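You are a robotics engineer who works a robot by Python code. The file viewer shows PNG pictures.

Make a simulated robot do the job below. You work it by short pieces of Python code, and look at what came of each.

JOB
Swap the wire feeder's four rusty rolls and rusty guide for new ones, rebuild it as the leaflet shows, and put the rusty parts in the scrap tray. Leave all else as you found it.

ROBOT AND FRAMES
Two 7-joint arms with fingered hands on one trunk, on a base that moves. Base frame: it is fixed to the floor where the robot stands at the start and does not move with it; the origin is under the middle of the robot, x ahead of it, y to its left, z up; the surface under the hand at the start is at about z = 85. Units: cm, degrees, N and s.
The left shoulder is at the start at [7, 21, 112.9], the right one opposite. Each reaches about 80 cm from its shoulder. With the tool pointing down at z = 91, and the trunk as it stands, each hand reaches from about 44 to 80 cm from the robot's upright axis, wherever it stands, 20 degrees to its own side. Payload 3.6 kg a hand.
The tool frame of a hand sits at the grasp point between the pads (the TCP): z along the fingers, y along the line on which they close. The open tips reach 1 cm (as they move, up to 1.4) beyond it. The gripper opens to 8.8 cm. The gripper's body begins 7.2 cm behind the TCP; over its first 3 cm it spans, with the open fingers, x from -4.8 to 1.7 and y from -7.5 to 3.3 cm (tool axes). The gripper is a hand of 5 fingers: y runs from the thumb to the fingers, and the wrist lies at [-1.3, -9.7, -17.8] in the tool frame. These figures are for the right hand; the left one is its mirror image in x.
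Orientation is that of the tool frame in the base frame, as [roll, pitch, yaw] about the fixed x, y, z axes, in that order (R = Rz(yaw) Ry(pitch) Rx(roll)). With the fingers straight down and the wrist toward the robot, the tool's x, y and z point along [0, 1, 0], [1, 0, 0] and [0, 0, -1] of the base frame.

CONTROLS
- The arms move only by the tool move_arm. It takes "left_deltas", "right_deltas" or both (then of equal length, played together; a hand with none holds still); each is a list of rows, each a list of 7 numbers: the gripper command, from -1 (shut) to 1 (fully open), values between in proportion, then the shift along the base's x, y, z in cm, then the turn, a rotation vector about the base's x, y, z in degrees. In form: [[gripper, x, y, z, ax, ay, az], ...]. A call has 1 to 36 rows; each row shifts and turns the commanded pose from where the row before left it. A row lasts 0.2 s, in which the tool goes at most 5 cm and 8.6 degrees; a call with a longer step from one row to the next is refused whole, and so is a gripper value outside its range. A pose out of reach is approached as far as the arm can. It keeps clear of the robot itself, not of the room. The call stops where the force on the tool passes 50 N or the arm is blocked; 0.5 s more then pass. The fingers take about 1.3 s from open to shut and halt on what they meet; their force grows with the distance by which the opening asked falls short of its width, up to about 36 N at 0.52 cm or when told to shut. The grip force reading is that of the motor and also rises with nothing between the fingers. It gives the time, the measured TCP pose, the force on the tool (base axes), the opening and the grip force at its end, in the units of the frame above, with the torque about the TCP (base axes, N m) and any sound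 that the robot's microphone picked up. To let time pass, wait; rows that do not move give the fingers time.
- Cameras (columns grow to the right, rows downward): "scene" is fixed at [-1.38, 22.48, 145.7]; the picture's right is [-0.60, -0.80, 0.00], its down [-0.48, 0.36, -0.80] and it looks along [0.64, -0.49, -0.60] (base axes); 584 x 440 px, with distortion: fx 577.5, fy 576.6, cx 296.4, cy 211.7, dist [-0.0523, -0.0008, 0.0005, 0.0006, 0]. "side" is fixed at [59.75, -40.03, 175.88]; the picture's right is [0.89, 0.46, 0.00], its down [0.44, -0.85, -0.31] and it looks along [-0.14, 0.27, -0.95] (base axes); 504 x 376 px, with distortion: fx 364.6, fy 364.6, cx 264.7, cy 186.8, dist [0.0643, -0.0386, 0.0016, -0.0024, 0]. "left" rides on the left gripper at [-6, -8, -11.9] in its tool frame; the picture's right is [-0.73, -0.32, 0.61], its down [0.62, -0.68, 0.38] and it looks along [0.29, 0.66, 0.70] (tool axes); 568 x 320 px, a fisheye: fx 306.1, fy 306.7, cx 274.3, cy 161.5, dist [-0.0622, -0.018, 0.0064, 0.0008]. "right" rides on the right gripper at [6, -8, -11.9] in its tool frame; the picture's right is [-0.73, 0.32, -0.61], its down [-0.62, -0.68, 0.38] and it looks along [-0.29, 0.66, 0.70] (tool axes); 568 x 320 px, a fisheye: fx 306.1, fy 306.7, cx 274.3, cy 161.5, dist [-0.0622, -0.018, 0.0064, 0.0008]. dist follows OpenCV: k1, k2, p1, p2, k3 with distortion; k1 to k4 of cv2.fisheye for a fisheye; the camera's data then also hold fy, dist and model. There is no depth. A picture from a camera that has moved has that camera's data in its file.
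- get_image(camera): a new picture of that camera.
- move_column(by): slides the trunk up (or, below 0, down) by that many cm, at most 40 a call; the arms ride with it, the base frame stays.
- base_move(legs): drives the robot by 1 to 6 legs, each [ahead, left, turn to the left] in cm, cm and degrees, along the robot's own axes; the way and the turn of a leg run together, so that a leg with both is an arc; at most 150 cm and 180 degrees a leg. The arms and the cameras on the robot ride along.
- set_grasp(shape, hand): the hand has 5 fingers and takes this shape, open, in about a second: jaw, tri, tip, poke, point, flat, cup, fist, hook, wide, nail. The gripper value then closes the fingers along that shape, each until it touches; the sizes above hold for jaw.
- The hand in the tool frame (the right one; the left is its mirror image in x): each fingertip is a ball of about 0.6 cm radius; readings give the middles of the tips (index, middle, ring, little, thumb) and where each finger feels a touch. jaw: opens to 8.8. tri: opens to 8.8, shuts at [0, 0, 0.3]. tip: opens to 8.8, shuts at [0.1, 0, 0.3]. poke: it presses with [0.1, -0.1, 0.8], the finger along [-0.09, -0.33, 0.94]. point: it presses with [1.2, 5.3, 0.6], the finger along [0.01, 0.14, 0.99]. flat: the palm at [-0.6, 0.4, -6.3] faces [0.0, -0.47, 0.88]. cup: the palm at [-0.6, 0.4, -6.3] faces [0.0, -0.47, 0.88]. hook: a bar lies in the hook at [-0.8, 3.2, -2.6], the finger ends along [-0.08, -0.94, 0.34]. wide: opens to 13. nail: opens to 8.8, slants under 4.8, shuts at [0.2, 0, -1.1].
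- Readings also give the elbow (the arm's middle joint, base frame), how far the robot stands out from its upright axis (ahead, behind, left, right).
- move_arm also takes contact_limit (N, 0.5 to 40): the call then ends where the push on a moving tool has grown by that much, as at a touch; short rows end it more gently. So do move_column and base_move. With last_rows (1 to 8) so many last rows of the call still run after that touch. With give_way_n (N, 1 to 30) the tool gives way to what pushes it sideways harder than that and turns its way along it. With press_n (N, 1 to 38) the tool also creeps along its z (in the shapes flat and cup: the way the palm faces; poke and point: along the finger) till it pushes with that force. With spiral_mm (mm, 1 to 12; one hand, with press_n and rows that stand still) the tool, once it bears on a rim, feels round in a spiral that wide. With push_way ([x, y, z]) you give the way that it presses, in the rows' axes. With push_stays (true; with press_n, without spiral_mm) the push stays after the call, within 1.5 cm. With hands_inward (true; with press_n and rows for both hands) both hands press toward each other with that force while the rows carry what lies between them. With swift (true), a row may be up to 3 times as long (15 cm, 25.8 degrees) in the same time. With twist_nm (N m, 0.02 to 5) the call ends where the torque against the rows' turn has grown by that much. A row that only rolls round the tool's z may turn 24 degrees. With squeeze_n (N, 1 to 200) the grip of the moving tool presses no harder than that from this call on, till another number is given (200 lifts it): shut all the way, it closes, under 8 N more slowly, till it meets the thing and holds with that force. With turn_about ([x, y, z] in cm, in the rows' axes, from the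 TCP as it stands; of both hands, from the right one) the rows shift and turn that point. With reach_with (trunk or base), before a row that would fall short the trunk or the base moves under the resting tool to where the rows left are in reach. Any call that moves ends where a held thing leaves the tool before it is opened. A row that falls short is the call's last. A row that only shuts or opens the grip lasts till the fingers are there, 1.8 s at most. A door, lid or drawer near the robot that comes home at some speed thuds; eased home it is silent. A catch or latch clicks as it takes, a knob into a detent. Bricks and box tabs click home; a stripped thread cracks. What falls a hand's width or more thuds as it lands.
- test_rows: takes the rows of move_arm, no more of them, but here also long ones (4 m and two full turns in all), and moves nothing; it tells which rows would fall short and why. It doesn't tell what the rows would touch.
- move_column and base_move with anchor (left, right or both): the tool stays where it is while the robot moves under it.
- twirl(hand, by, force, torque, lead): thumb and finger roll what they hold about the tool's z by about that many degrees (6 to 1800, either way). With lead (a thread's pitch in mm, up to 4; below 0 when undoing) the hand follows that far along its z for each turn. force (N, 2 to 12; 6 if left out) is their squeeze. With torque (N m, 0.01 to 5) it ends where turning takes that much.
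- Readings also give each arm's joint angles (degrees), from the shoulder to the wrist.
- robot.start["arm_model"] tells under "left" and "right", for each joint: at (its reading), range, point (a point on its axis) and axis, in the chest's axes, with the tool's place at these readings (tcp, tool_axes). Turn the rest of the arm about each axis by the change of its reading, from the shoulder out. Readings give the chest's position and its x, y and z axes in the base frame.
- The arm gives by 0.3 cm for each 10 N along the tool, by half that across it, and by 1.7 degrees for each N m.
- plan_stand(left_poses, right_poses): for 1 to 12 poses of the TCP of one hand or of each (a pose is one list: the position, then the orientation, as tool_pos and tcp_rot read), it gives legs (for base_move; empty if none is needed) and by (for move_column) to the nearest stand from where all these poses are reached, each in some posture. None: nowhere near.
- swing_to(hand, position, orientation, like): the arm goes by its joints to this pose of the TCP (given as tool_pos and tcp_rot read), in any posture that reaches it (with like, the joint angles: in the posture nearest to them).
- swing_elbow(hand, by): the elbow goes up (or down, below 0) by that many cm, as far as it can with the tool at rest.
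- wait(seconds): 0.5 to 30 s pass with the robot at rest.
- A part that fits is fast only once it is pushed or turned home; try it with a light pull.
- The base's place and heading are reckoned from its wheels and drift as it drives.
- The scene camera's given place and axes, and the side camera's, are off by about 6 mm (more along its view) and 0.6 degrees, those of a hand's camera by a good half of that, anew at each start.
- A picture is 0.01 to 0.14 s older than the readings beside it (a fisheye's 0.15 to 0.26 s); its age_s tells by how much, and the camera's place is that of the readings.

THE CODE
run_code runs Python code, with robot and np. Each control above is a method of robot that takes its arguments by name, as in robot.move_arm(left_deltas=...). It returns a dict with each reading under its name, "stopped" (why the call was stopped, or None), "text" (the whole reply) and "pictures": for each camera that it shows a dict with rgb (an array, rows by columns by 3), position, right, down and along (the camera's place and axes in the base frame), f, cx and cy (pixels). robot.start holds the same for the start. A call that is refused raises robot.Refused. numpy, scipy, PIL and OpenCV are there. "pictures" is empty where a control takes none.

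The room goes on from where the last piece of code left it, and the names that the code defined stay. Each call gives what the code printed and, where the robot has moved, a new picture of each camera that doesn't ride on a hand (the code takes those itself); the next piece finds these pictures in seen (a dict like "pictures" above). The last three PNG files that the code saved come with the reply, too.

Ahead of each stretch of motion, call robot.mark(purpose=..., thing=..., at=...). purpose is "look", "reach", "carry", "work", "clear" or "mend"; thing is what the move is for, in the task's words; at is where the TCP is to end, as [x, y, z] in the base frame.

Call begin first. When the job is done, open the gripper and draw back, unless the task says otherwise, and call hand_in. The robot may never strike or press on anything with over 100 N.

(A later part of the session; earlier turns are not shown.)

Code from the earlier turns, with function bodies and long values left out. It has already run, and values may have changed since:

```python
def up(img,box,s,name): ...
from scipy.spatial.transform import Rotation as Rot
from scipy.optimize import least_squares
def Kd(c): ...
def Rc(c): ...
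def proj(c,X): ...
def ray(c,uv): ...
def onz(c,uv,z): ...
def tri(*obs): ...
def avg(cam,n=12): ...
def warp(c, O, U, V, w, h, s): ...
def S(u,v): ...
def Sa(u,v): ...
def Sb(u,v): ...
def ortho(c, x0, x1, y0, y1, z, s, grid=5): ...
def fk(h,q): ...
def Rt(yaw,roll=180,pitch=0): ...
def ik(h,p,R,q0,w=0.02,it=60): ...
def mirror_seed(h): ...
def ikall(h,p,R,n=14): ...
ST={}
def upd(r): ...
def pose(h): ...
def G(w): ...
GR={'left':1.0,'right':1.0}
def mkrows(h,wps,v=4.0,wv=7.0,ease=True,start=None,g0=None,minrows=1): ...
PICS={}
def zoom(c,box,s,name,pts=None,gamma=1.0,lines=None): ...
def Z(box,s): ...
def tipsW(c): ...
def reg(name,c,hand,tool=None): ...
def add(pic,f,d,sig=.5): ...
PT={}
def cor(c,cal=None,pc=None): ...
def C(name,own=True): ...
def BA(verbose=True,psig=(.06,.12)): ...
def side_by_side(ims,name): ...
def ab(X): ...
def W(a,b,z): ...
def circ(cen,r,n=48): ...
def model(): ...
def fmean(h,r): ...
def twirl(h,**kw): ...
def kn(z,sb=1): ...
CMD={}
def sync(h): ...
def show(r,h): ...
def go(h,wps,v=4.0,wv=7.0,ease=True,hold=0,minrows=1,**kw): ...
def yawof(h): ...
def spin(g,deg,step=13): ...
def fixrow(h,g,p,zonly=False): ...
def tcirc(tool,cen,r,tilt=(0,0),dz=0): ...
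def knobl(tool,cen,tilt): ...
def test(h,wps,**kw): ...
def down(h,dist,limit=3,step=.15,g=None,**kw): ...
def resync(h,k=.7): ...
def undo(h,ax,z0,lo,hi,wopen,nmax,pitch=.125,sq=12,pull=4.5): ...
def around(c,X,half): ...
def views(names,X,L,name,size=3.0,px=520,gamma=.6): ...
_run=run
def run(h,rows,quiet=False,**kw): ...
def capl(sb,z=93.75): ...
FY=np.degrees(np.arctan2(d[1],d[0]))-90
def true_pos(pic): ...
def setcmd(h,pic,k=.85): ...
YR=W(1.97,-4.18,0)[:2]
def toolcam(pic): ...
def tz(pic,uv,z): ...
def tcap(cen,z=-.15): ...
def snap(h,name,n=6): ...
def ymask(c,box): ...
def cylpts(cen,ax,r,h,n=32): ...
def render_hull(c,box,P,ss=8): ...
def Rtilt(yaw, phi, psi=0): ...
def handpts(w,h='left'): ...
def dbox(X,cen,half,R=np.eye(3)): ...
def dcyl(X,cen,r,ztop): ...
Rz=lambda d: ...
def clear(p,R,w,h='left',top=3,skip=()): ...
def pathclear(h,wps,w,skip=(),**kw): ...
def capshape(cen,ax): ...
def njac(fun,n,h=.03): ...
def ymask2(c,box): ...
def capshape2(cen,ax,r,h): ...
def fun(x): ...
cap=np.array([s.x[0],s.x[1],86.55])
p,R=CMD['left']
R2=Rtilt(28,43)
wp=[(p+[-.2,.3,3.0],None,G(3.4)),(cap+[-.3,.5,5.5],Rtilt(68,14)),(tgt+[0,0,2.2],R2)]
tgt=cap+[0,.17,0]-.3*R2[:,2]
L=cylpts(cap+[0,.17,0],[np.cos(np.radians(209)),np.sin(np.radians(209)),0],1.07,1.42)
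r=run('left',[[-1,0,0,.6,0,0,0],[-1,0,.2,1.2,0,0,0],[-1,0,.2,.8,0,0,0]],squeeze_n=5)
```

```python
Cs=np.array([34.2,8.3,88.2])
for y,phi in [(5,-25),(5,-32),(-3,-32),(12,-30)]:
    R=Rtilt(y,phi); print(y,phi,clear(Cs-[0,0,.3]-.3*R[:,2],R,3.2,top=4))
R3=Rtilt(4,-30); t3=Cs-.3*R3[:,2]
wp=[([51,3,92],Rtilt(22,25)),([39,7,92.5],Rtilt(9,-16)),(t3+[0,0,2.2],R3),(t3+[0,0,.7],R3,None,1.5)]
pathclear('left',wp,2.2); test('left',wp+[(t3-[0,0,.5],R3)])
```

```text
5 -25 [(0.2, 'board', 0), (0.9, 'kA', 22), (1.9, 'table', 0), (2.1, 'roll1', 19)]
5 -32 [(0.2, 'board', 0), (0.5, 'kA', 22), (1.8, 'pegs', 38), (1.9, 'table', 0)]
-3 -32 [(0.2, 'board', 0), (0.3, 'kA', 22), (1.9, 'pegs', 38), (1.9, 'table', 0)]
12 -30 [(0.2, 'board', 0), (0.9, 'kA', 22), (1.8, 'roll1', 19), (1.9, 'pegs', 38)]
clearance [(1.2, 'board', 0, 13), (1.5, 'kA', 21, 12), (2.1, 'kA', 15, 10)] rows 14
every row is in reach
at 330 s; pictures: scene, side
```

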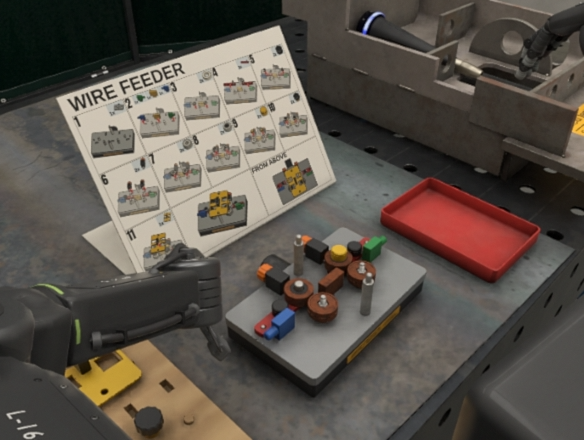

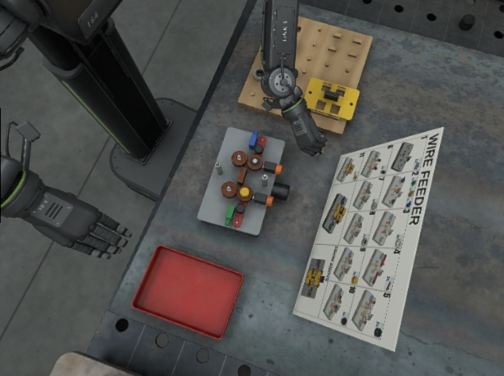

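```python
Cs=np.array([34.1,8.2,88.2]); R3=Rtilt(18,-30); t3=Cs-.3*R3[:,2]
print(clear(t3-[0,0,.3],R3,3.2,top=4))
wp=[([51,3,92],Rtilt(25,25)),([39,7,92.8],Rtilt(20,-16)),(t3+[0,0,2.2],R3),(t3+[0,0,.7],R3,None,1.5)]
pathclear('left',wp,2.2)
robot.mark(purpose='mend',thing='dropped yellow cap, stand it upright on the parts board',at=t3.round(1).tolist())
r=go('left',wp,squeeze_n=5)
snap('left','L_d10')
if not r['stopped']:
    r=down('left',1.1,2.5,step=.12); print(r['left_fingertips'],r.get('left_touch'))
snap('left','L_d11')
side_by_side([zoom(C(n),(200,130,400,300),3.8,None,gamma=.7) for n in ['L_d10','L_d11']],'a.png')
snap('scene','s9'); snap('side','d9'); views(['s9','d9'],Cs,None,'b.png',size=4)
```

```text
[(0.2, 'board', 0), (1.2, 'kA', 23), (1.6, 'roll1', 19), (1.9, 'pegs', 38)]
clearance [(1.2, 'board', 0, 12), (1.7, 'board', 0, 11), (2.5, 'kA', 15, 9)] rows 13
t 333.3 stop None pos [34.17, 8.11, 89.24] rot [179.5, 29.4, 17.8] F [0.0, 0.1, -0.1] T [-0.02, -0.02, 0.0] w 1.92 ff 5.5 q [75, 40, -108, 87, 133, -46, -44]
t 336.1 stop stopped in row 10 (left hand): the force on the tool changed by as muc pos [34.3, 8.22, 88.29] rot [179.7, 29.5, 18.0] F [-1.0, 0.0, -0.2] T [-0.05, 0.03, 0.06] w 1.93 ff 5.0 q [74, 40, -107, 85, 133, -46, -45]
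[[-0.13, 1.46, 0.32], [0.68, -0.12, -4.79], [2.05, -0.37, -5.41], [3.11, -0.46, -5.84], [-0.11, -1.46, 0.3]] [[-0.15, 1.09, 0.31], None, None, None, [-0.14, -1.06, 0.31]]
at 336 s; pictures: scene, side, a.png, b.png
```

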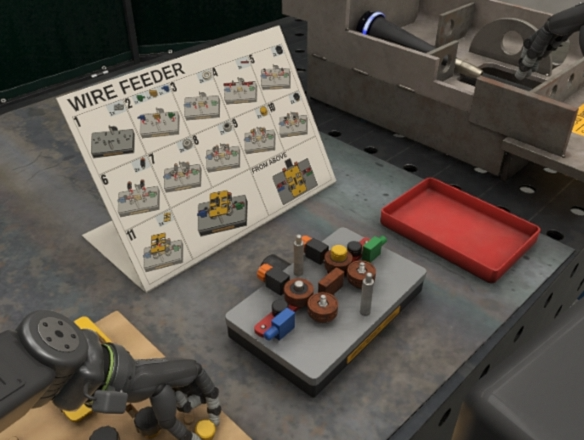

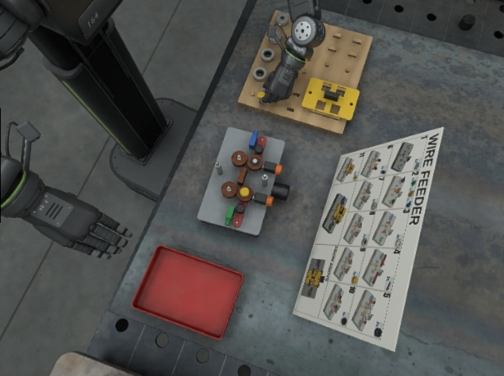

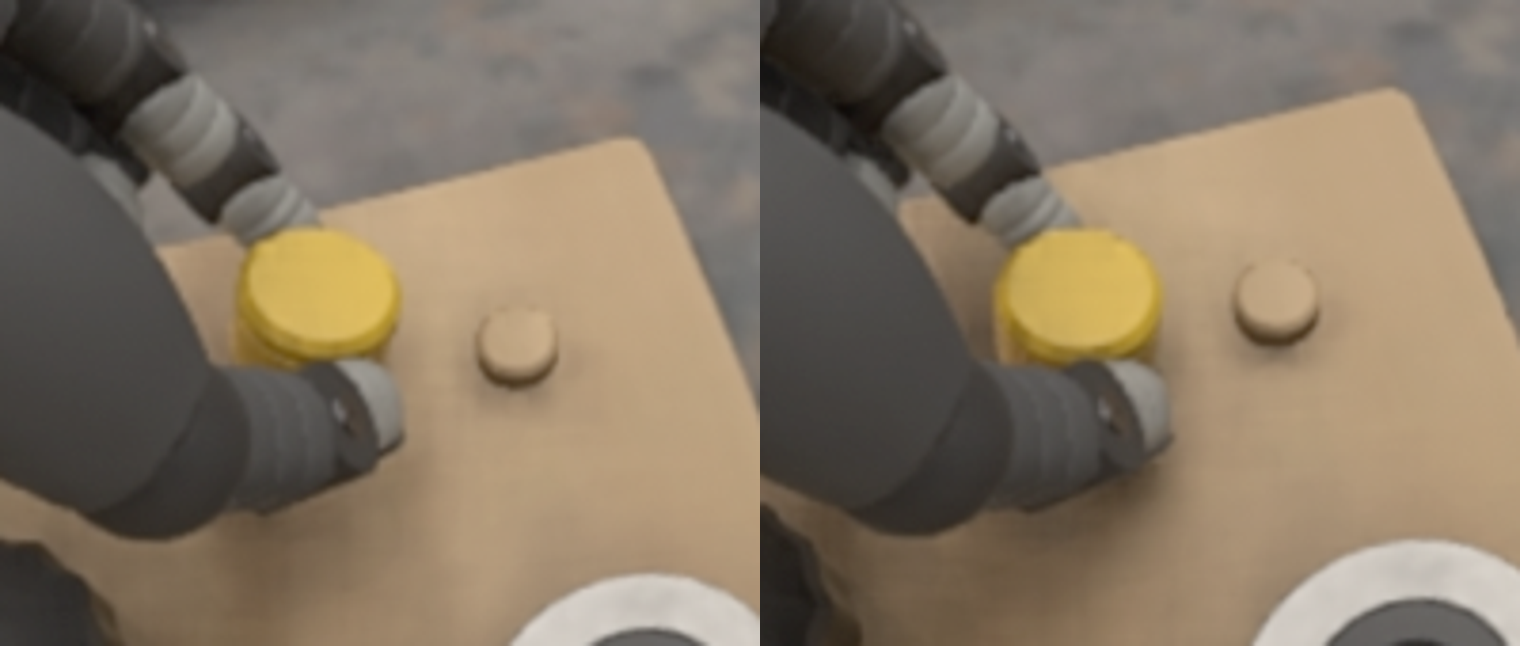

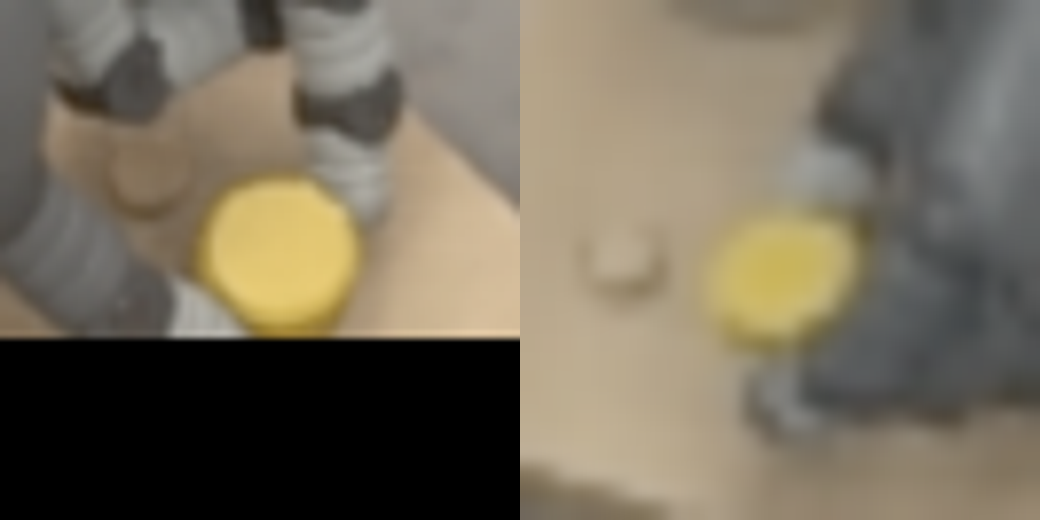

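```python
robot.mark(purpose='clear',thing='left yellow cap',at=[35,8,92])
r=run('left',[[G(3.2),0,0,0,0,0,0]],quiet=True)
snap('left','L_d12'); zoom(C('L_d12'),(200,130,400,300),5,'a.png',gamma=.7)
p,R=CMD['left']
wp=[(p+[.5,0,3],None),([39,-3,97.5],Rtilt(14,-12)),([43.5,-16,99.3],Rt(FY)),([*YR,98.3],Rt(FY))]
pathclear('left',wp,3.4)
robot.mark(purpose='reach',thing='right yellow cap',at=[*YR.round(1),93.6])
r=go('left',wp)
r=upd(robot.set_grasp(shape='tri',hand='left')); GR['left']=1
snap('left','L_yR98'); zoom(C('L_yR98'),(220,80,500,320),5,'b.png',lines=capl(-1),pts=[PT[k] for k in ['studL','studR','pinN','Gfi','Gni','gRn','gRf','apR']],gamma=.7)
```

```text
clearance [(2.1, 'kA', 19, 0), (2.4, 'fparts', 0, 3), (2.9, 'postF', 15, 8)] rows 10
t 340.7 stop None pos [43.94, -19.53, 98.26] rot [179.5, -0.6, 11.4] F [0.0, 0.1, 0.4] T [0.0, 0.0, -0.02] w 3.29 ff 0.0 q [87, -6, -105, 58, 108, -40, -22]
at 342 s; pictures: scene, side, a.png, b.png
```

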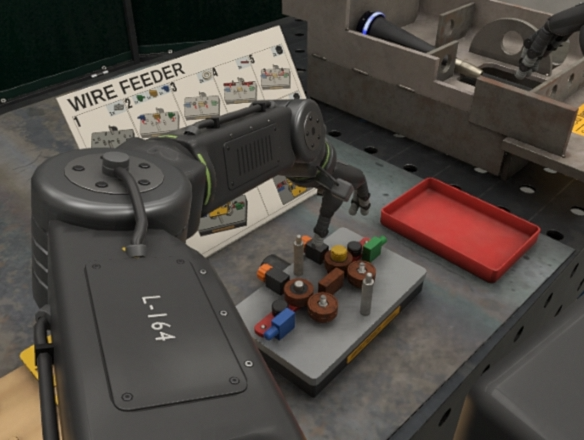

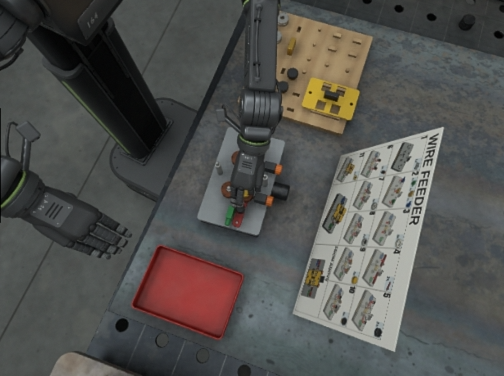

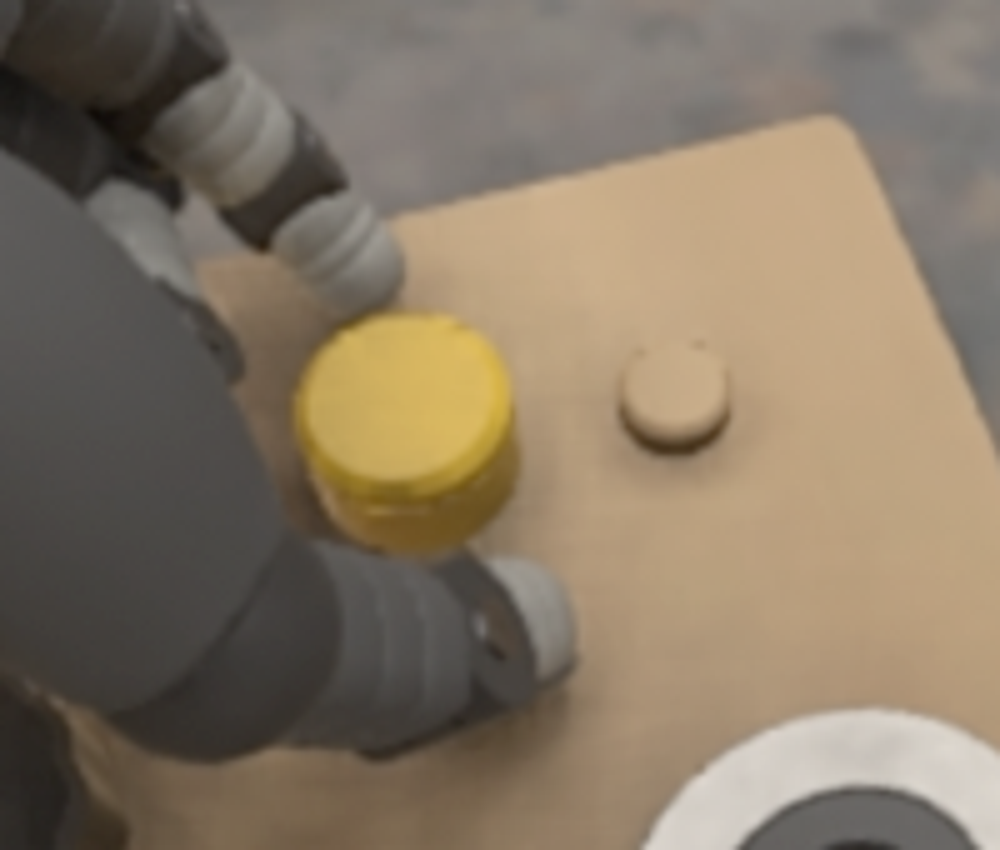

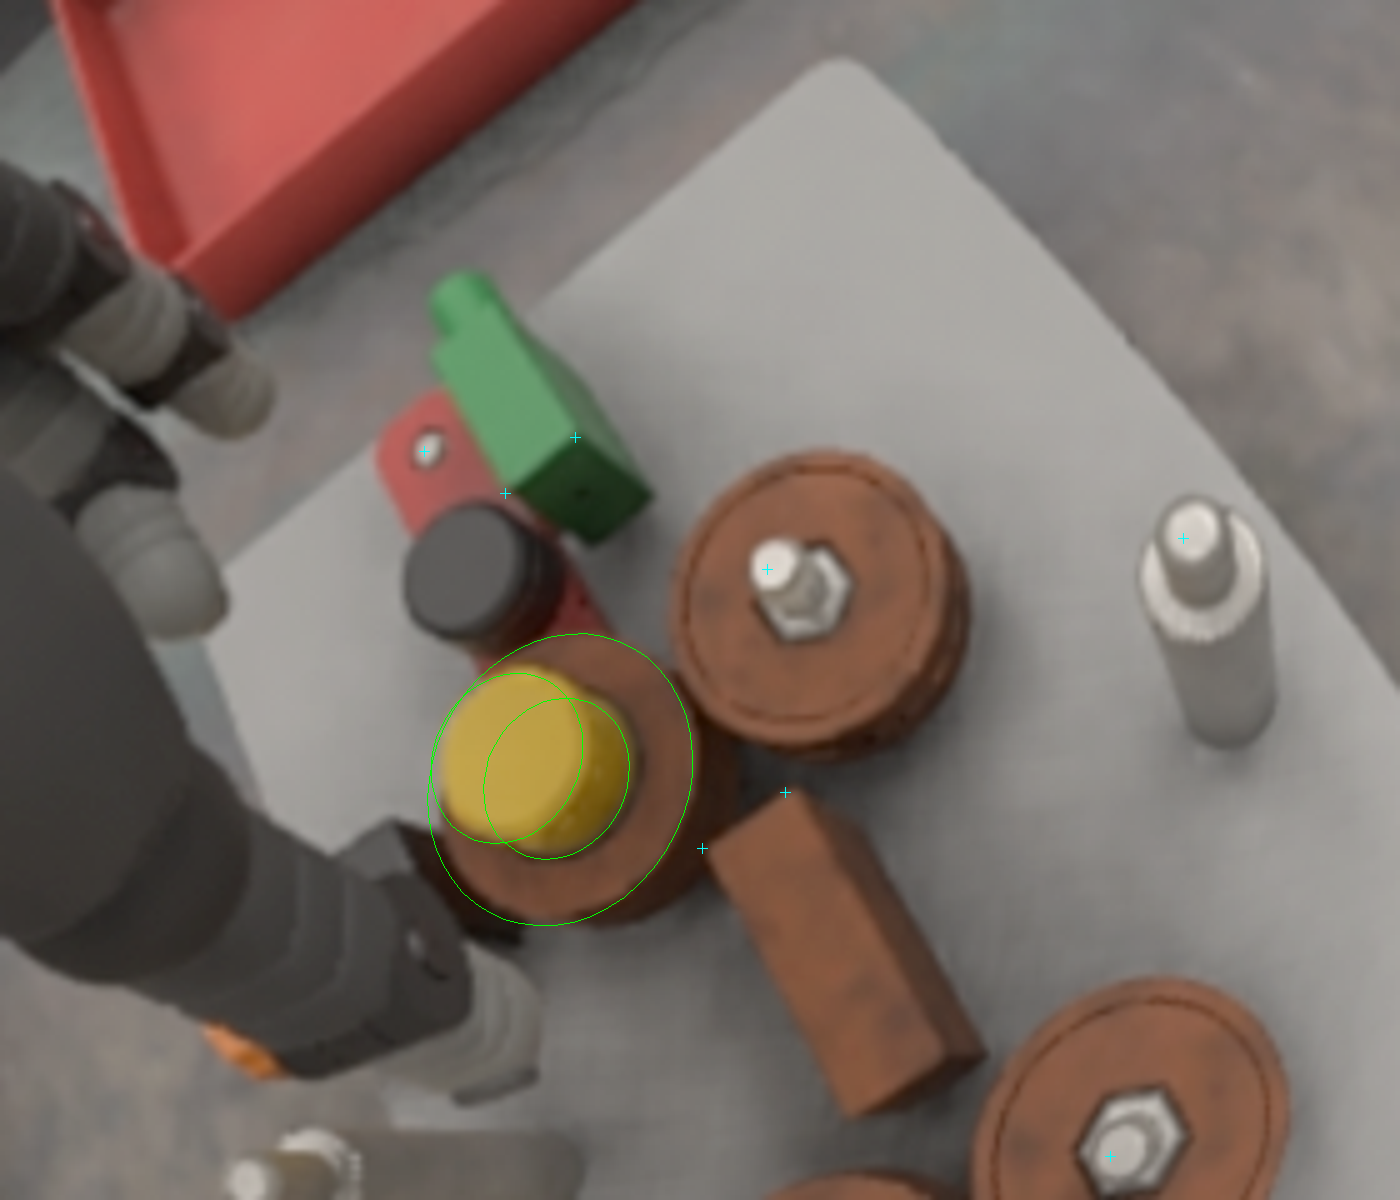

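```python
def resyncR(h,k):
    p,R=CMD[h]; rv=Rot.from_matrix(pose(h)[1]@R.T).as_rotvec(); CMD[h]=(p,Rot.from_rotvec(rv*k).as_matrix()@R)
def run(h,rows,quiet=False,**kw):
    r=_run(h,rows,quiet,**kw)
    F=np.array(r.get(h+'_mean force') or r[h+'_wrist_force'])
    if np.linalg.norm(F)<2.5: resync(h,.3); resyncR(h,.25)
    return r
def locate(pic,f,d,verbose=True):
    """TCP position at that picture in the fitted frame, from known points"""
    c=PICS[pic]; tc=toolcam(pic); p0,R0=c['tool']
    X=np.array([PT[k] if isinstance(k,str) else k for k in d]); U=np.array([f(*v) for v in d.values()])
    def fun(x):
        R=Rot.from_rotvec(np.radians(x[3:])).as_matrix()@R0
        return np.r_[((proj(tc,(X-p0-x[:3])@R)-U)/.6).ravel(),x[:3]/[.2,.2,.08],x[3:]/.15]
    s=least_squares(fun,np.zeros(6)); 
    if verbose: print('located',(p0+s.x[:3]).round(2),'off',s.x.round(2),'res %.2f'%(np.sqrt((s.fun[:-6]**2).mean())*.6),'cmd',CMD[c['hand']][0].round(2))
    c['true']=(p0+s.x[:3],Rot.from_rotvec(np.radians(s.x[3:])).as_matrix()@R0); return c['true'][0]
def setto(h,p,k=.7): q,R=CMD[h]; CMD[h]=(q+k*(np.array(p)-q),R)
d=dict(studR=(775,563),studL=(1121,1155),pinN=(1192,530),gRn=(795,787),gRf=(710,848),gLf=(850,1120),apR=(428,449),Gfi=(510,489),Gni=(575,437),yR=(514,753))
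add('L_yR98',Z((220,80),5),d)
setto('left',locate('L_yR98',Z((220,80),5),d)); resyncR('left',.8)
r=go('left',[([*YR,96.3],Rt(FY),G(3.6)),([*YR,93.5],Rt(FY),G(3.4))],v=1.6)
r=run('left',[[-1,0,0,0,0,0,0]],squeeze_n=14); print(r['left_fingertips'],r.get('left_touch'))
snap('left','L_yRg')
robot.mark(purpose='work',thing='right yellow cap, pull it off',at=[*YR.round(1),95])
r=run('left',[[-1,0,0,.2,0,0,0]]*7,contact_limit=15); print(r['left_fingertips'],r.get('left_touch'))
snap('left','L_yRp')
side_by_side([zoom(C(n),(220,140,380,290),4.5,None,gamma=.7) for n in ['L_yRg','L_yRp']],'a.png')
```

```text
located [ 43.99 -19.54  98.24] off [ 0.06 -0.05  0.03 -0.04 -0.03 -0.04] res 0.36 cmd [ 43.99 -19.6   98.29]
t 343.3 stop None pos [44.26, -19.69, 93.56] rot [179.9, -0.1, 11.7] F [0.4, 0.2, 0.1] T [0.01, -0.02, -0.02] w 3.34 ff 0.2 q [77, -8, -97, 51, 98, -43, -26]
t 344.8 stop None pos [44.28, -19.68, 93.52] rot [179.9, -0.1, 11.7] F [0.3, 0.07, 0.04] T [-0.02, 0.0, 0.02] w 1.56 ff 9.2 q [77, -8, -97, 51, 98, -43, -26]
[[-0.72, 1.16, 0.28], [0.68, 1.13, 0.33], [2.1, -0.59, -4.89], [2.93, -0.71, -5.38], [0.0, -1.63, 0.17]] [[-0.58, 0.89, 0.37], [0.48, 0.8, 0.26], None, None, [-0.1, -1.21, 0.17]]
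t 346.6 stop None pos [43.93, -19.83, 94.5] rot [-179.9, -0.1, 11.6] F [2.8, -1.5, -4.6] T [0.0, -0.02, 0.02] w 1.48 ff 13.8 q [77, -7, -94, 54, 94, -45, -23]
  >> ['heard: pop']
[[-0.63, 1.29, 0.32], [0.78, 1.14, 0.29], [2.11, -0.35, -5.47], [3.09, -0.45, -6.02], [0.06, -1.5, 0.21]] [[-0.67, 1.05, 0.33], [0.6, 0.92, 0.4], None, None, [0.0, -1.07, 0.2]]
at 347 s; pictures: scene, side, a.png
```

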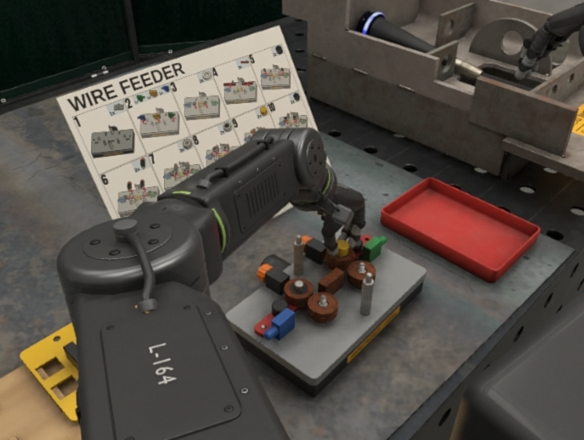

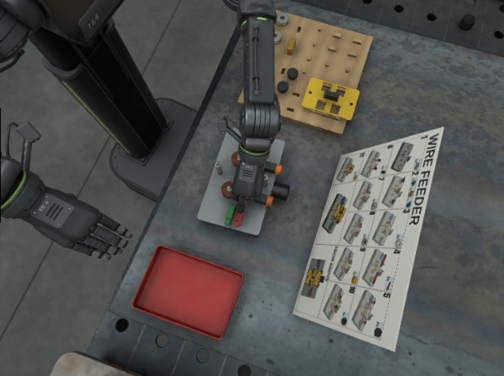

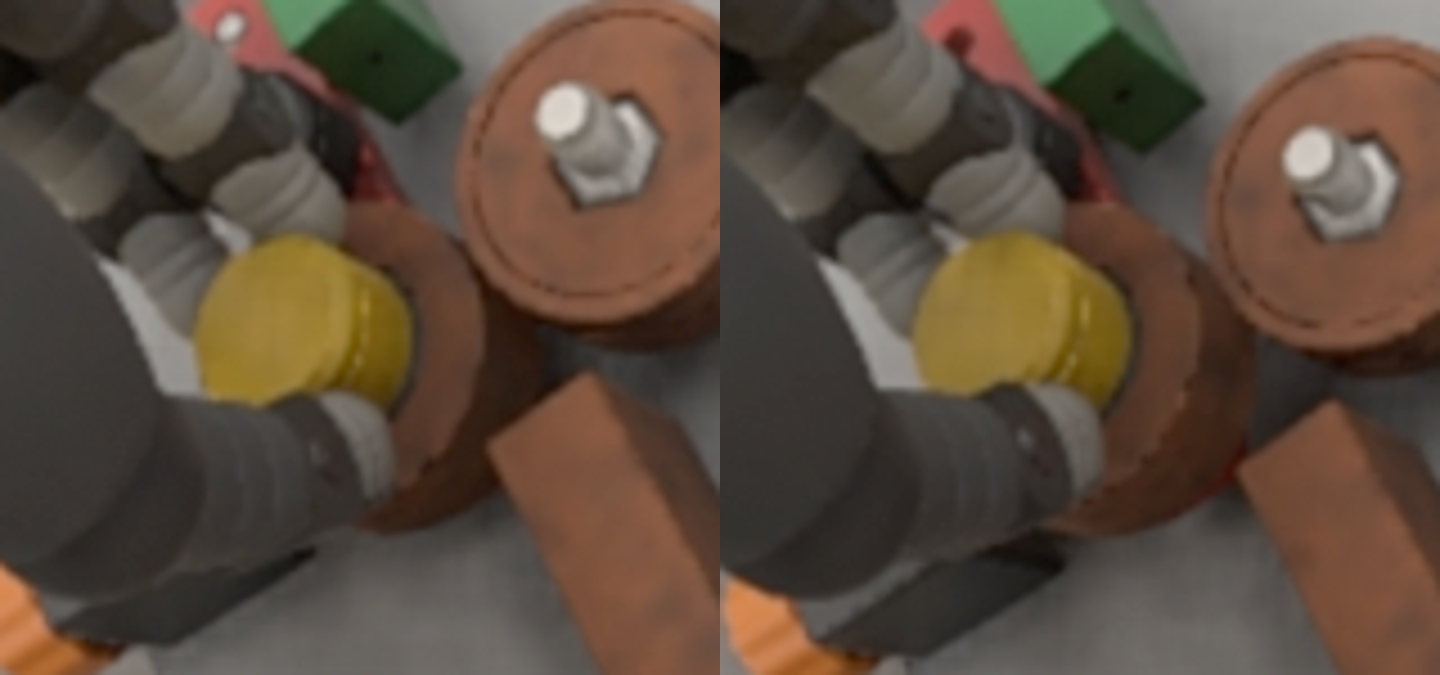

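```python
snap('scene','s10',10); snap('right','R10',10); snap('side','d10',10)
side_by_side([zoom(C('s6'),(310,220,400,295),9,None,gamma=.7),zoom(C('s10'),(310,220,400,295),9,None,gamma=.7)],'a.png')
side_by_side([zoom(C('R7'),(55,55,145,150),9,None,gamma=.7),zoom(C('R10'),(55,55,145,150),9,None,gamma=.7)],'b.png')
side_by_side([zoom(C(n),(230,90,380,240),5.3,None,gamma=.7) for n in ['L_yRg','L_yRp']],'c.png')
```

```text
at 347 s; pictures: a.png, b.png, c.png
```

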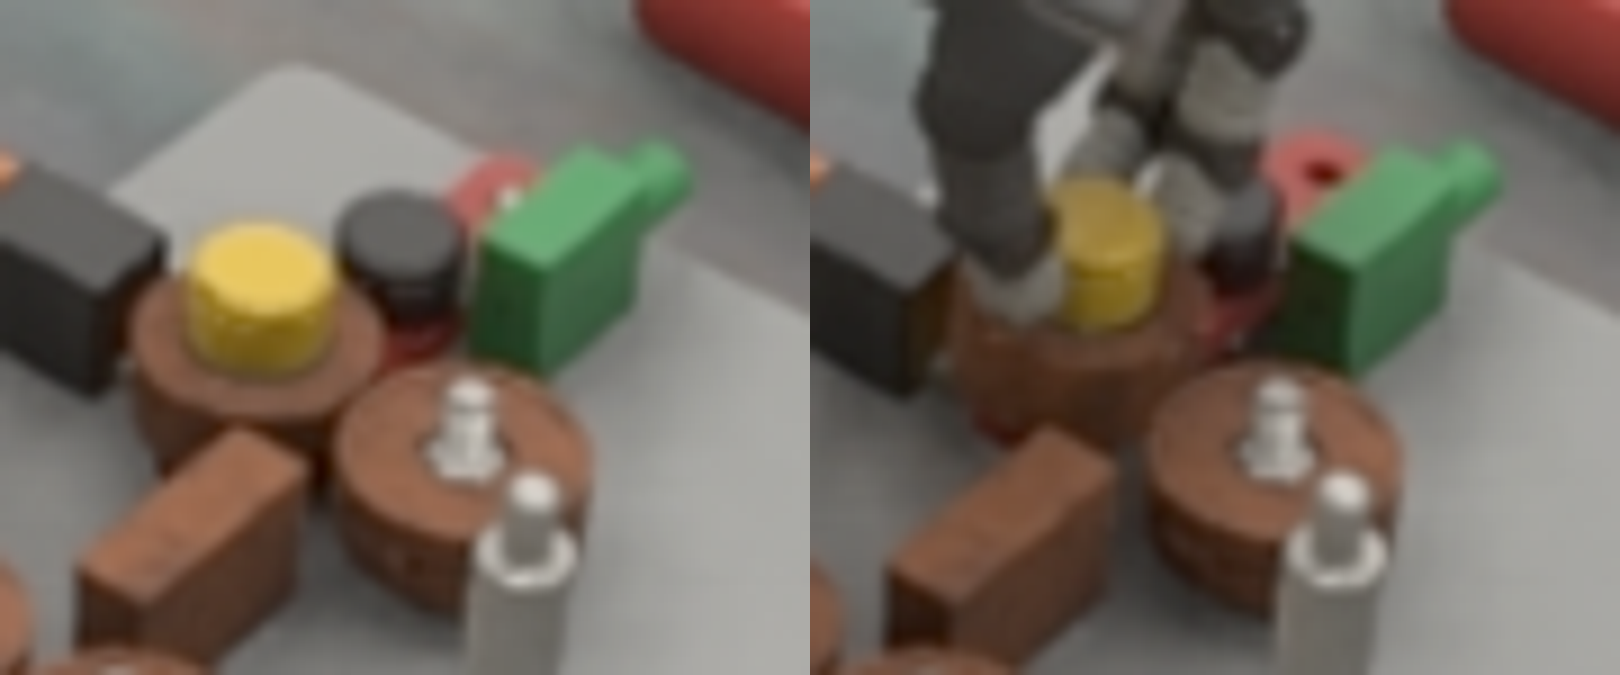

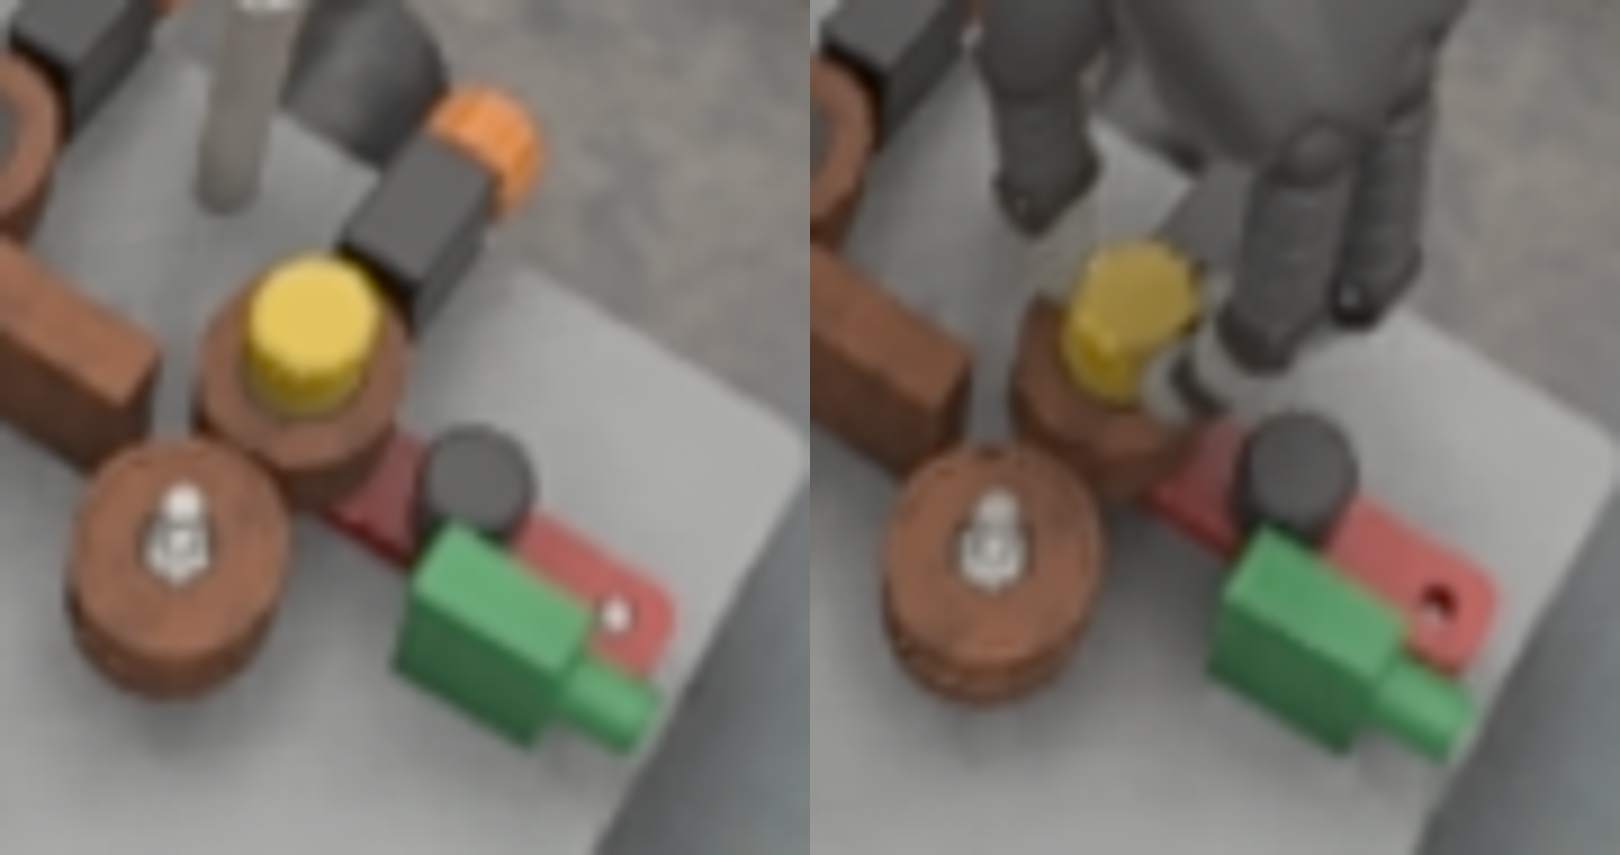

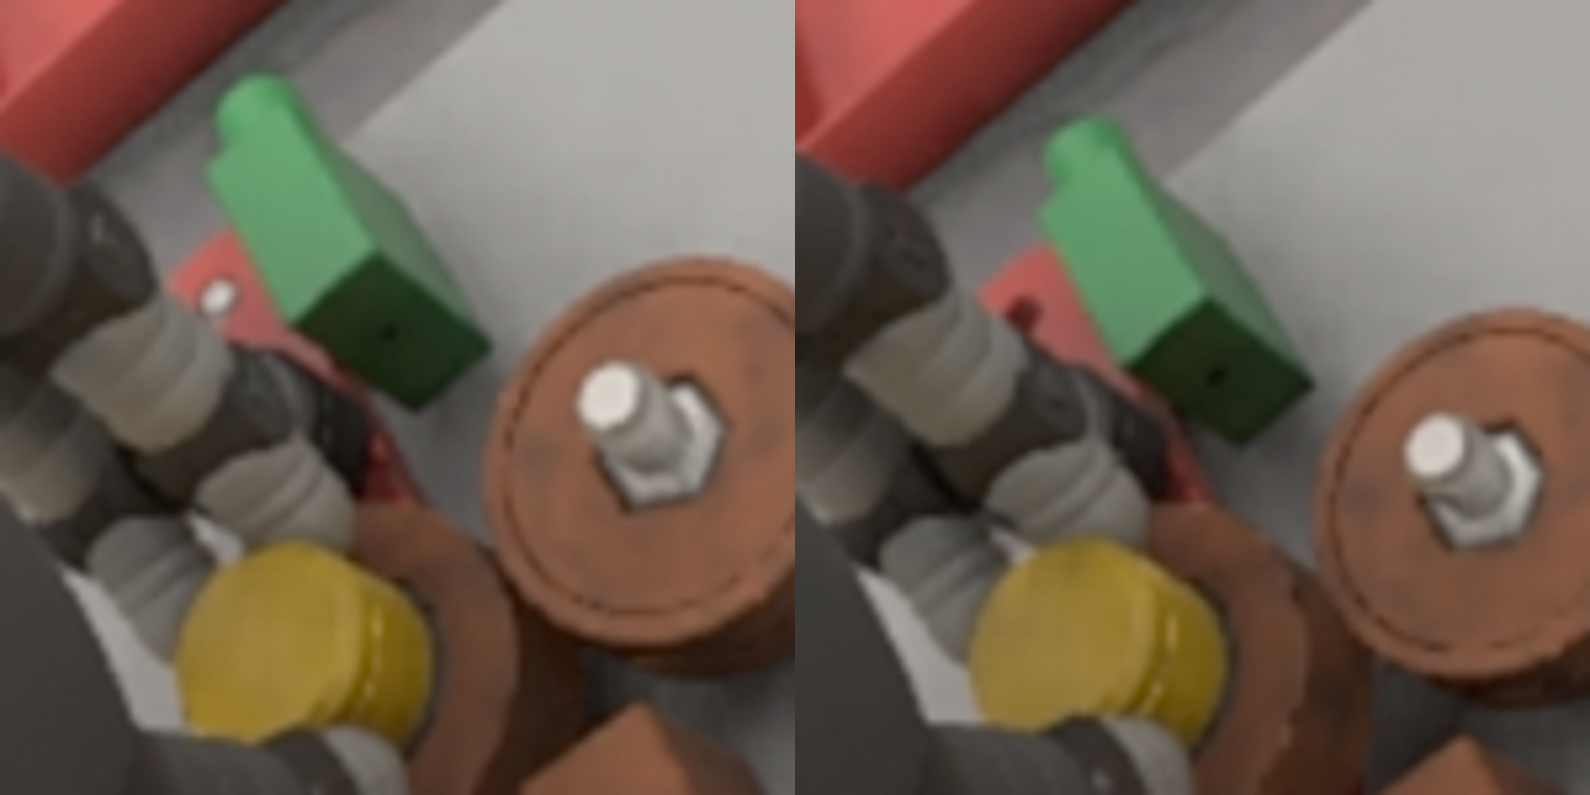

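```python
robot.mark(purpose='mend',thing='right red arm, seat it again',at=[*YR.round(1),93.5])
print(CMD['left'][0])
r=run('left',[[-1,0,0,-.2,0,0,0]]*4+[[-1,0,0,-.12,0,0,0]]*7,contact_limit=10); print(r['left_fingertips'],r.get('left_touch'))
snap('scene','s11',10); snap('right','R11',10); snap('left','L_yRd')
side_by_side([zoom(C('s6'),(310,220,400,295),9,None,gamma=.7),zoom(C('s11'),(310,220,400,295),9,None,gamma=.7)],'a.png')
side_by_side([zoom(C('R7'),(55,55,145,150),9,None,gamma=.7),zoom(C('R11'),(55,55,145,150),9,None,gamma=.7)],'b.png')
side_by_side([zoom(C(n),(230,90,380,240),5.3,None,gamma=.7) for n in ['L_yRg','L_yRd']],'c.png')
```

```text
[ 44.1476295  -19.65784727  94.9186    ]
t 349.1 stop None pos [44.12, -19.71, 93.45] rot [179.9, -0.1, 11.7] F [0.3, 0.8, 2.5] T [-0.04, 0.0, -0.02] w 1.5 ff 13.9 q [75, -8, -93, 51, 94, -45, -25]
[[-0.68, 1.21, 0.27], [0.85, 1.1, 0.34], [2.11, -0.35, -5.47], [3.09, -0.45, -6.02], [0.06, -1.5, 0.21]] [[-0.5, 1.05, 0.24], [0.47, 0.76, 0.47], None, None, [-0.05, -1.17, 0.2]]
at 349 s; pictures: scene, side, a.png, b.png, c.png
```

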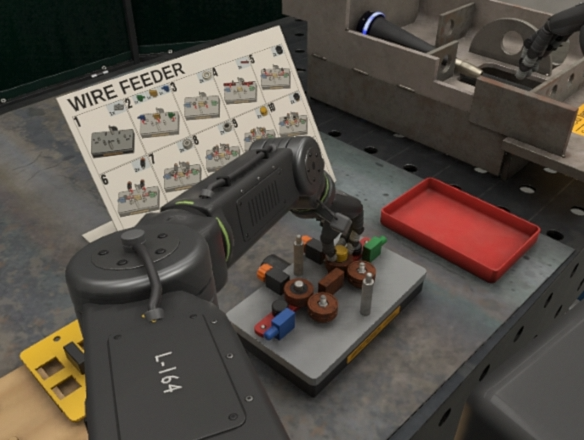

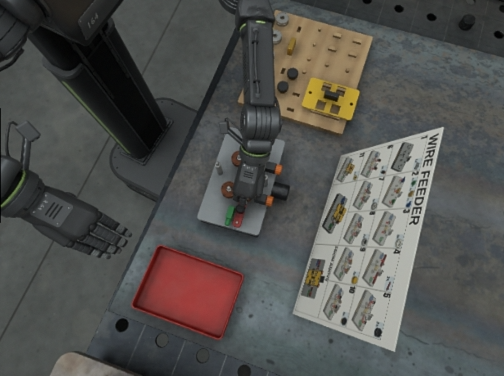

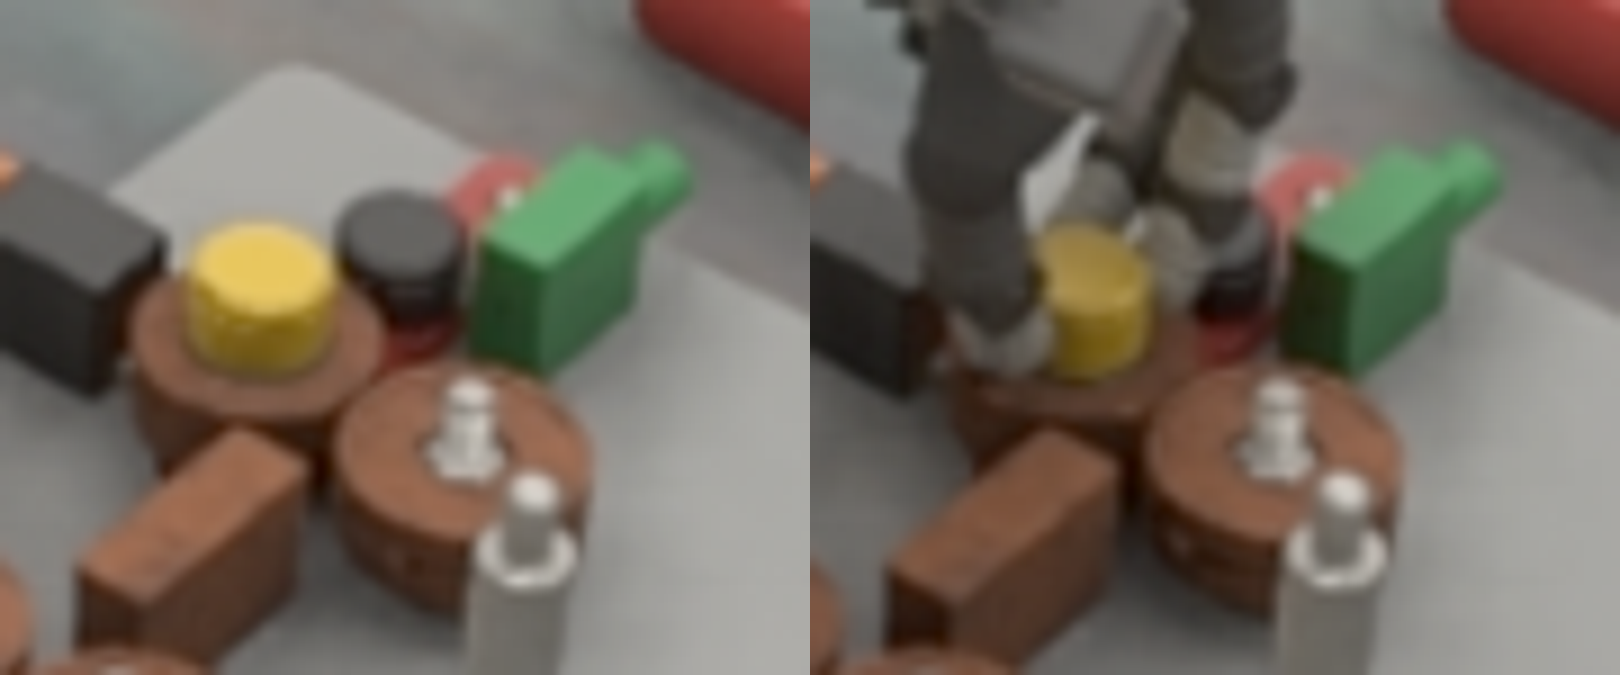

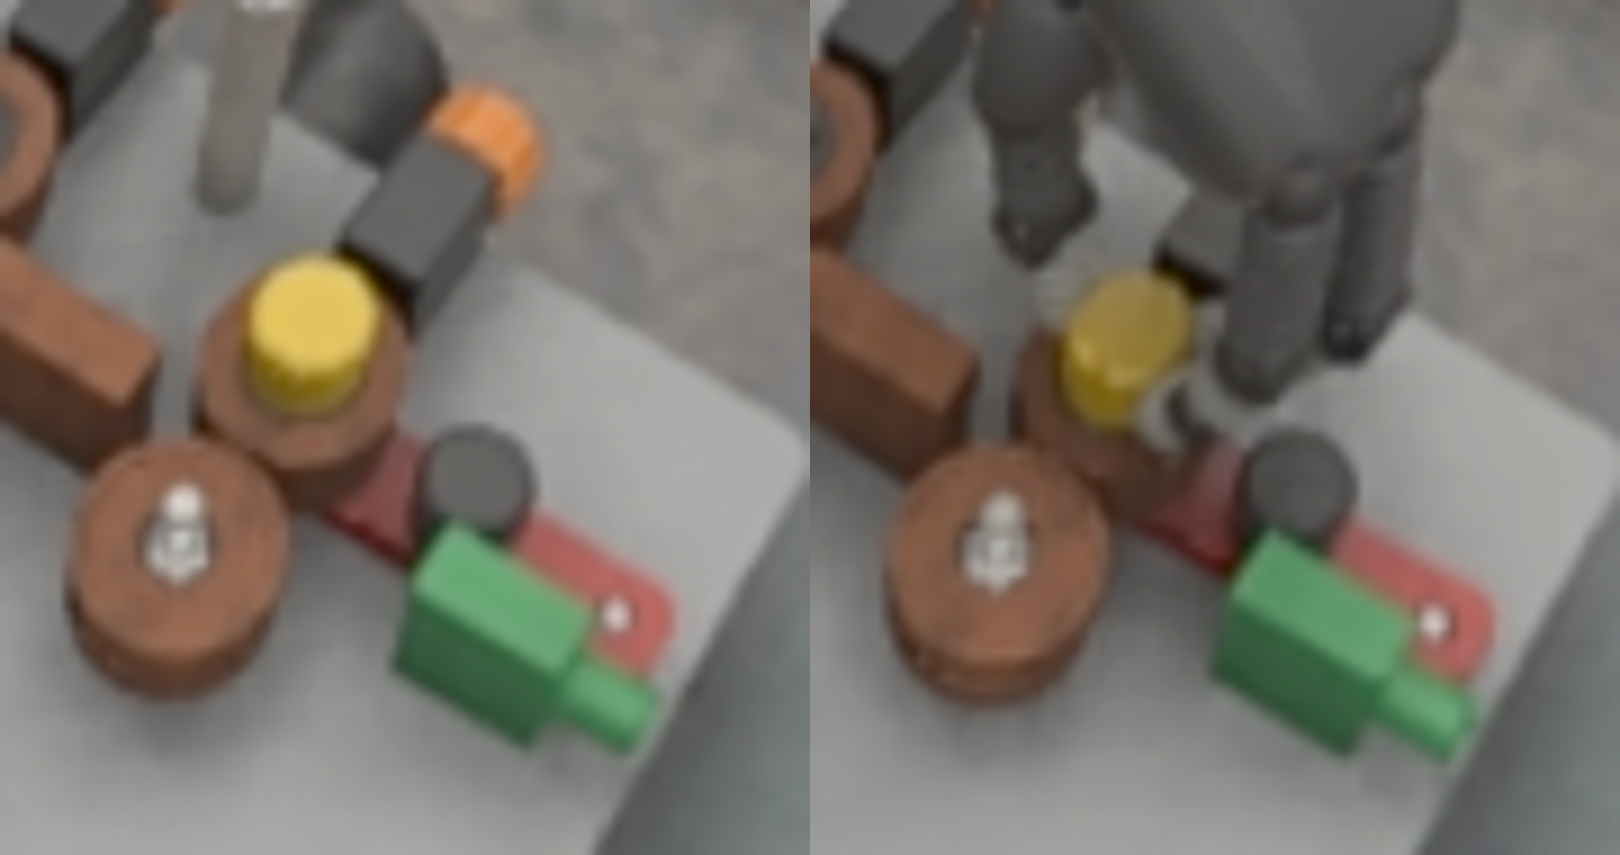

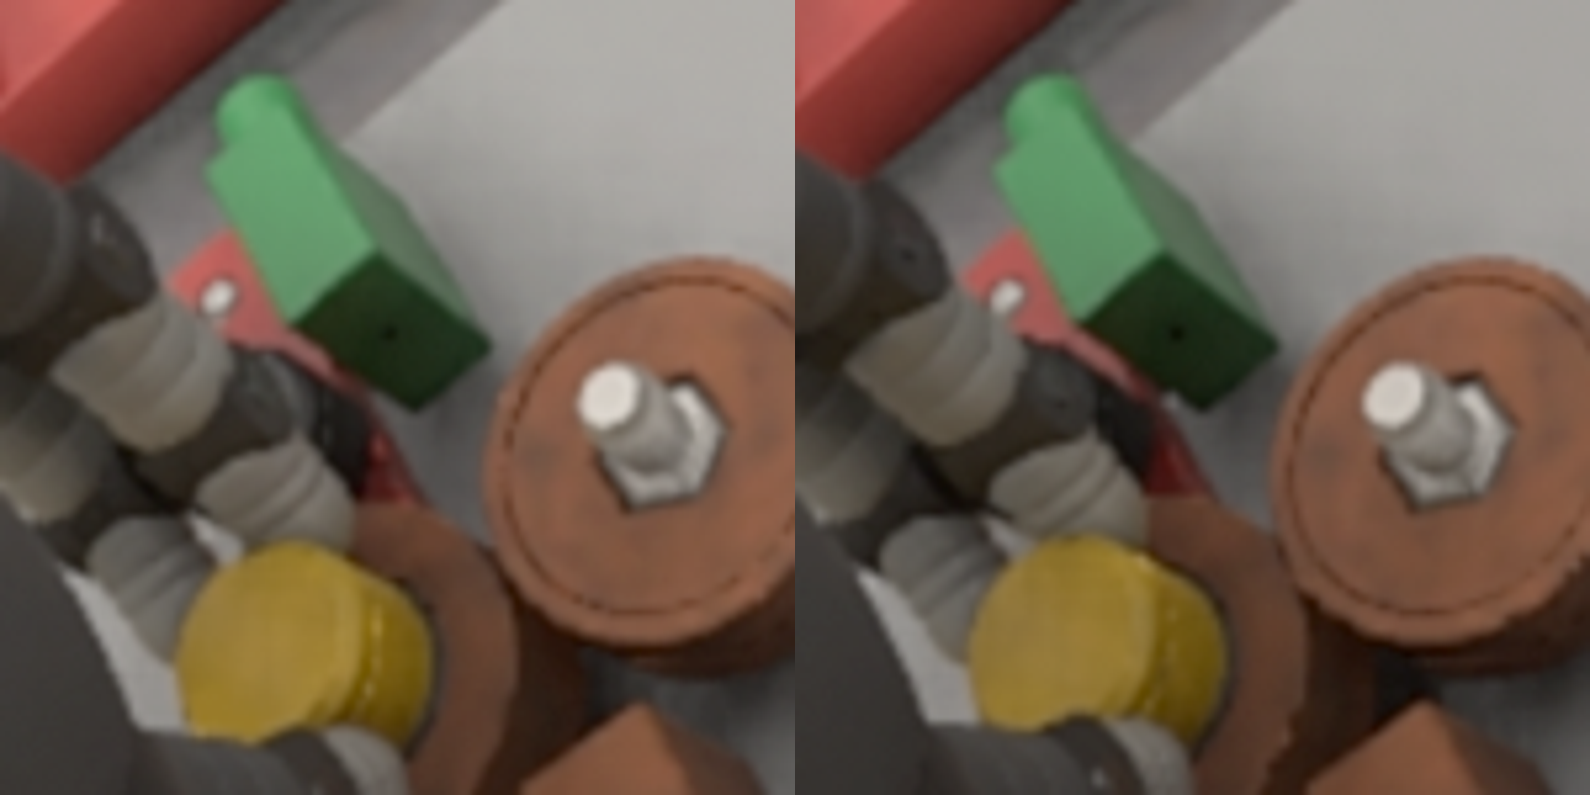

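```python
sync('right'); CMD['right']=(CMD['right'][0],Rt(90.2)); GR['right']=1
AKR=W(2,-8.15,92.1)
def pokepose(R,z=0): return AKR+[0,0,.6+z]-R@np.array([.15,.1,.25])
for yaw,phi in [(101.6,30),(120,30),(140,25)]:
    R=Rtilt(yaw,phi) if yaw<105 else Rot.from_rotvec(np.radians(30)*np.array([np.cos(np.radians(FY)),np.sin(np.radians(FY)),0])).as_matrix()@Rt(yaw)
    wp=[(pokepose(R,8)+[0,-6,0],R),(pokepose(R,2)+[0,-1,0],R),(pokepose(R),R)]
    print(yaw,R[:,2].round(2)); test('right',wp)
    chest=np.array(ST['chest position']); print(ikall('right',pokepose(R)-chest,R,8)[:2])
print(ST['right_joint angles'],ST['right_tool_pos'])
```

```text
101.6 [-0.1   0.49 -0.87]
right hand would fall short: row 9, 10 (row 9: joint 1, 5 at its end (1 is at the shoulder); short by 4.0 cm and 0.0 degrees; another posture of the arm reaches the last pose; with reach_with the robot looks for a place from which the rows are in reach)
[(44, [45, 61, -61, 92, 90, -37, 15], [20.0, -46.0, -11.0]), (43, [43, 60, -59, 92, 89, -38, 15], [20.0, -46.0, -12.0])]
120 [-0.1   0.49 -0.87]
right hand would fall short: row 7, 8, 9, 10 (row 7: joint 1, 5 at its end (1 is at the shoulder); short by 1.8 cm and 2.0 degrees; another posture of the arm reaches the last pose; with reach_with the robot looks for a place from which the rows are in reach)
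[(35, [81, 60, -112, 84, -23, 26, 131], [24.0, -46.0, -4.0]), (35, [36, 55, -45, 84, 105, -46, -20], [20.0, -45.0, -14.0])]
140 [-0.1   0.49 -0.87]
right hand would fall short: row 8, 9, 10, 11, 12 (row 8: joint 1, 5 at its end (1 is at the shoulder); short by 1.4 cm and 3.0 degrees; another posture of the arm reaches the last pose; with reach_with the robot looks for a place from which the rows are in reach)
[(19, [34, 47, -35, 73, 112, -62, -49], [21.0, -42.0, -17.0]), (19, [34, 46, -35, 73, 112, -62, -49], [21.0, -42.0, -17.0])]
[-58.1, 79.8, 84.2, 125.6, 84.3, -80.6, 25.8] [30.39, -40.78, 117.67]
at 349 s; pictures: scene, side
```

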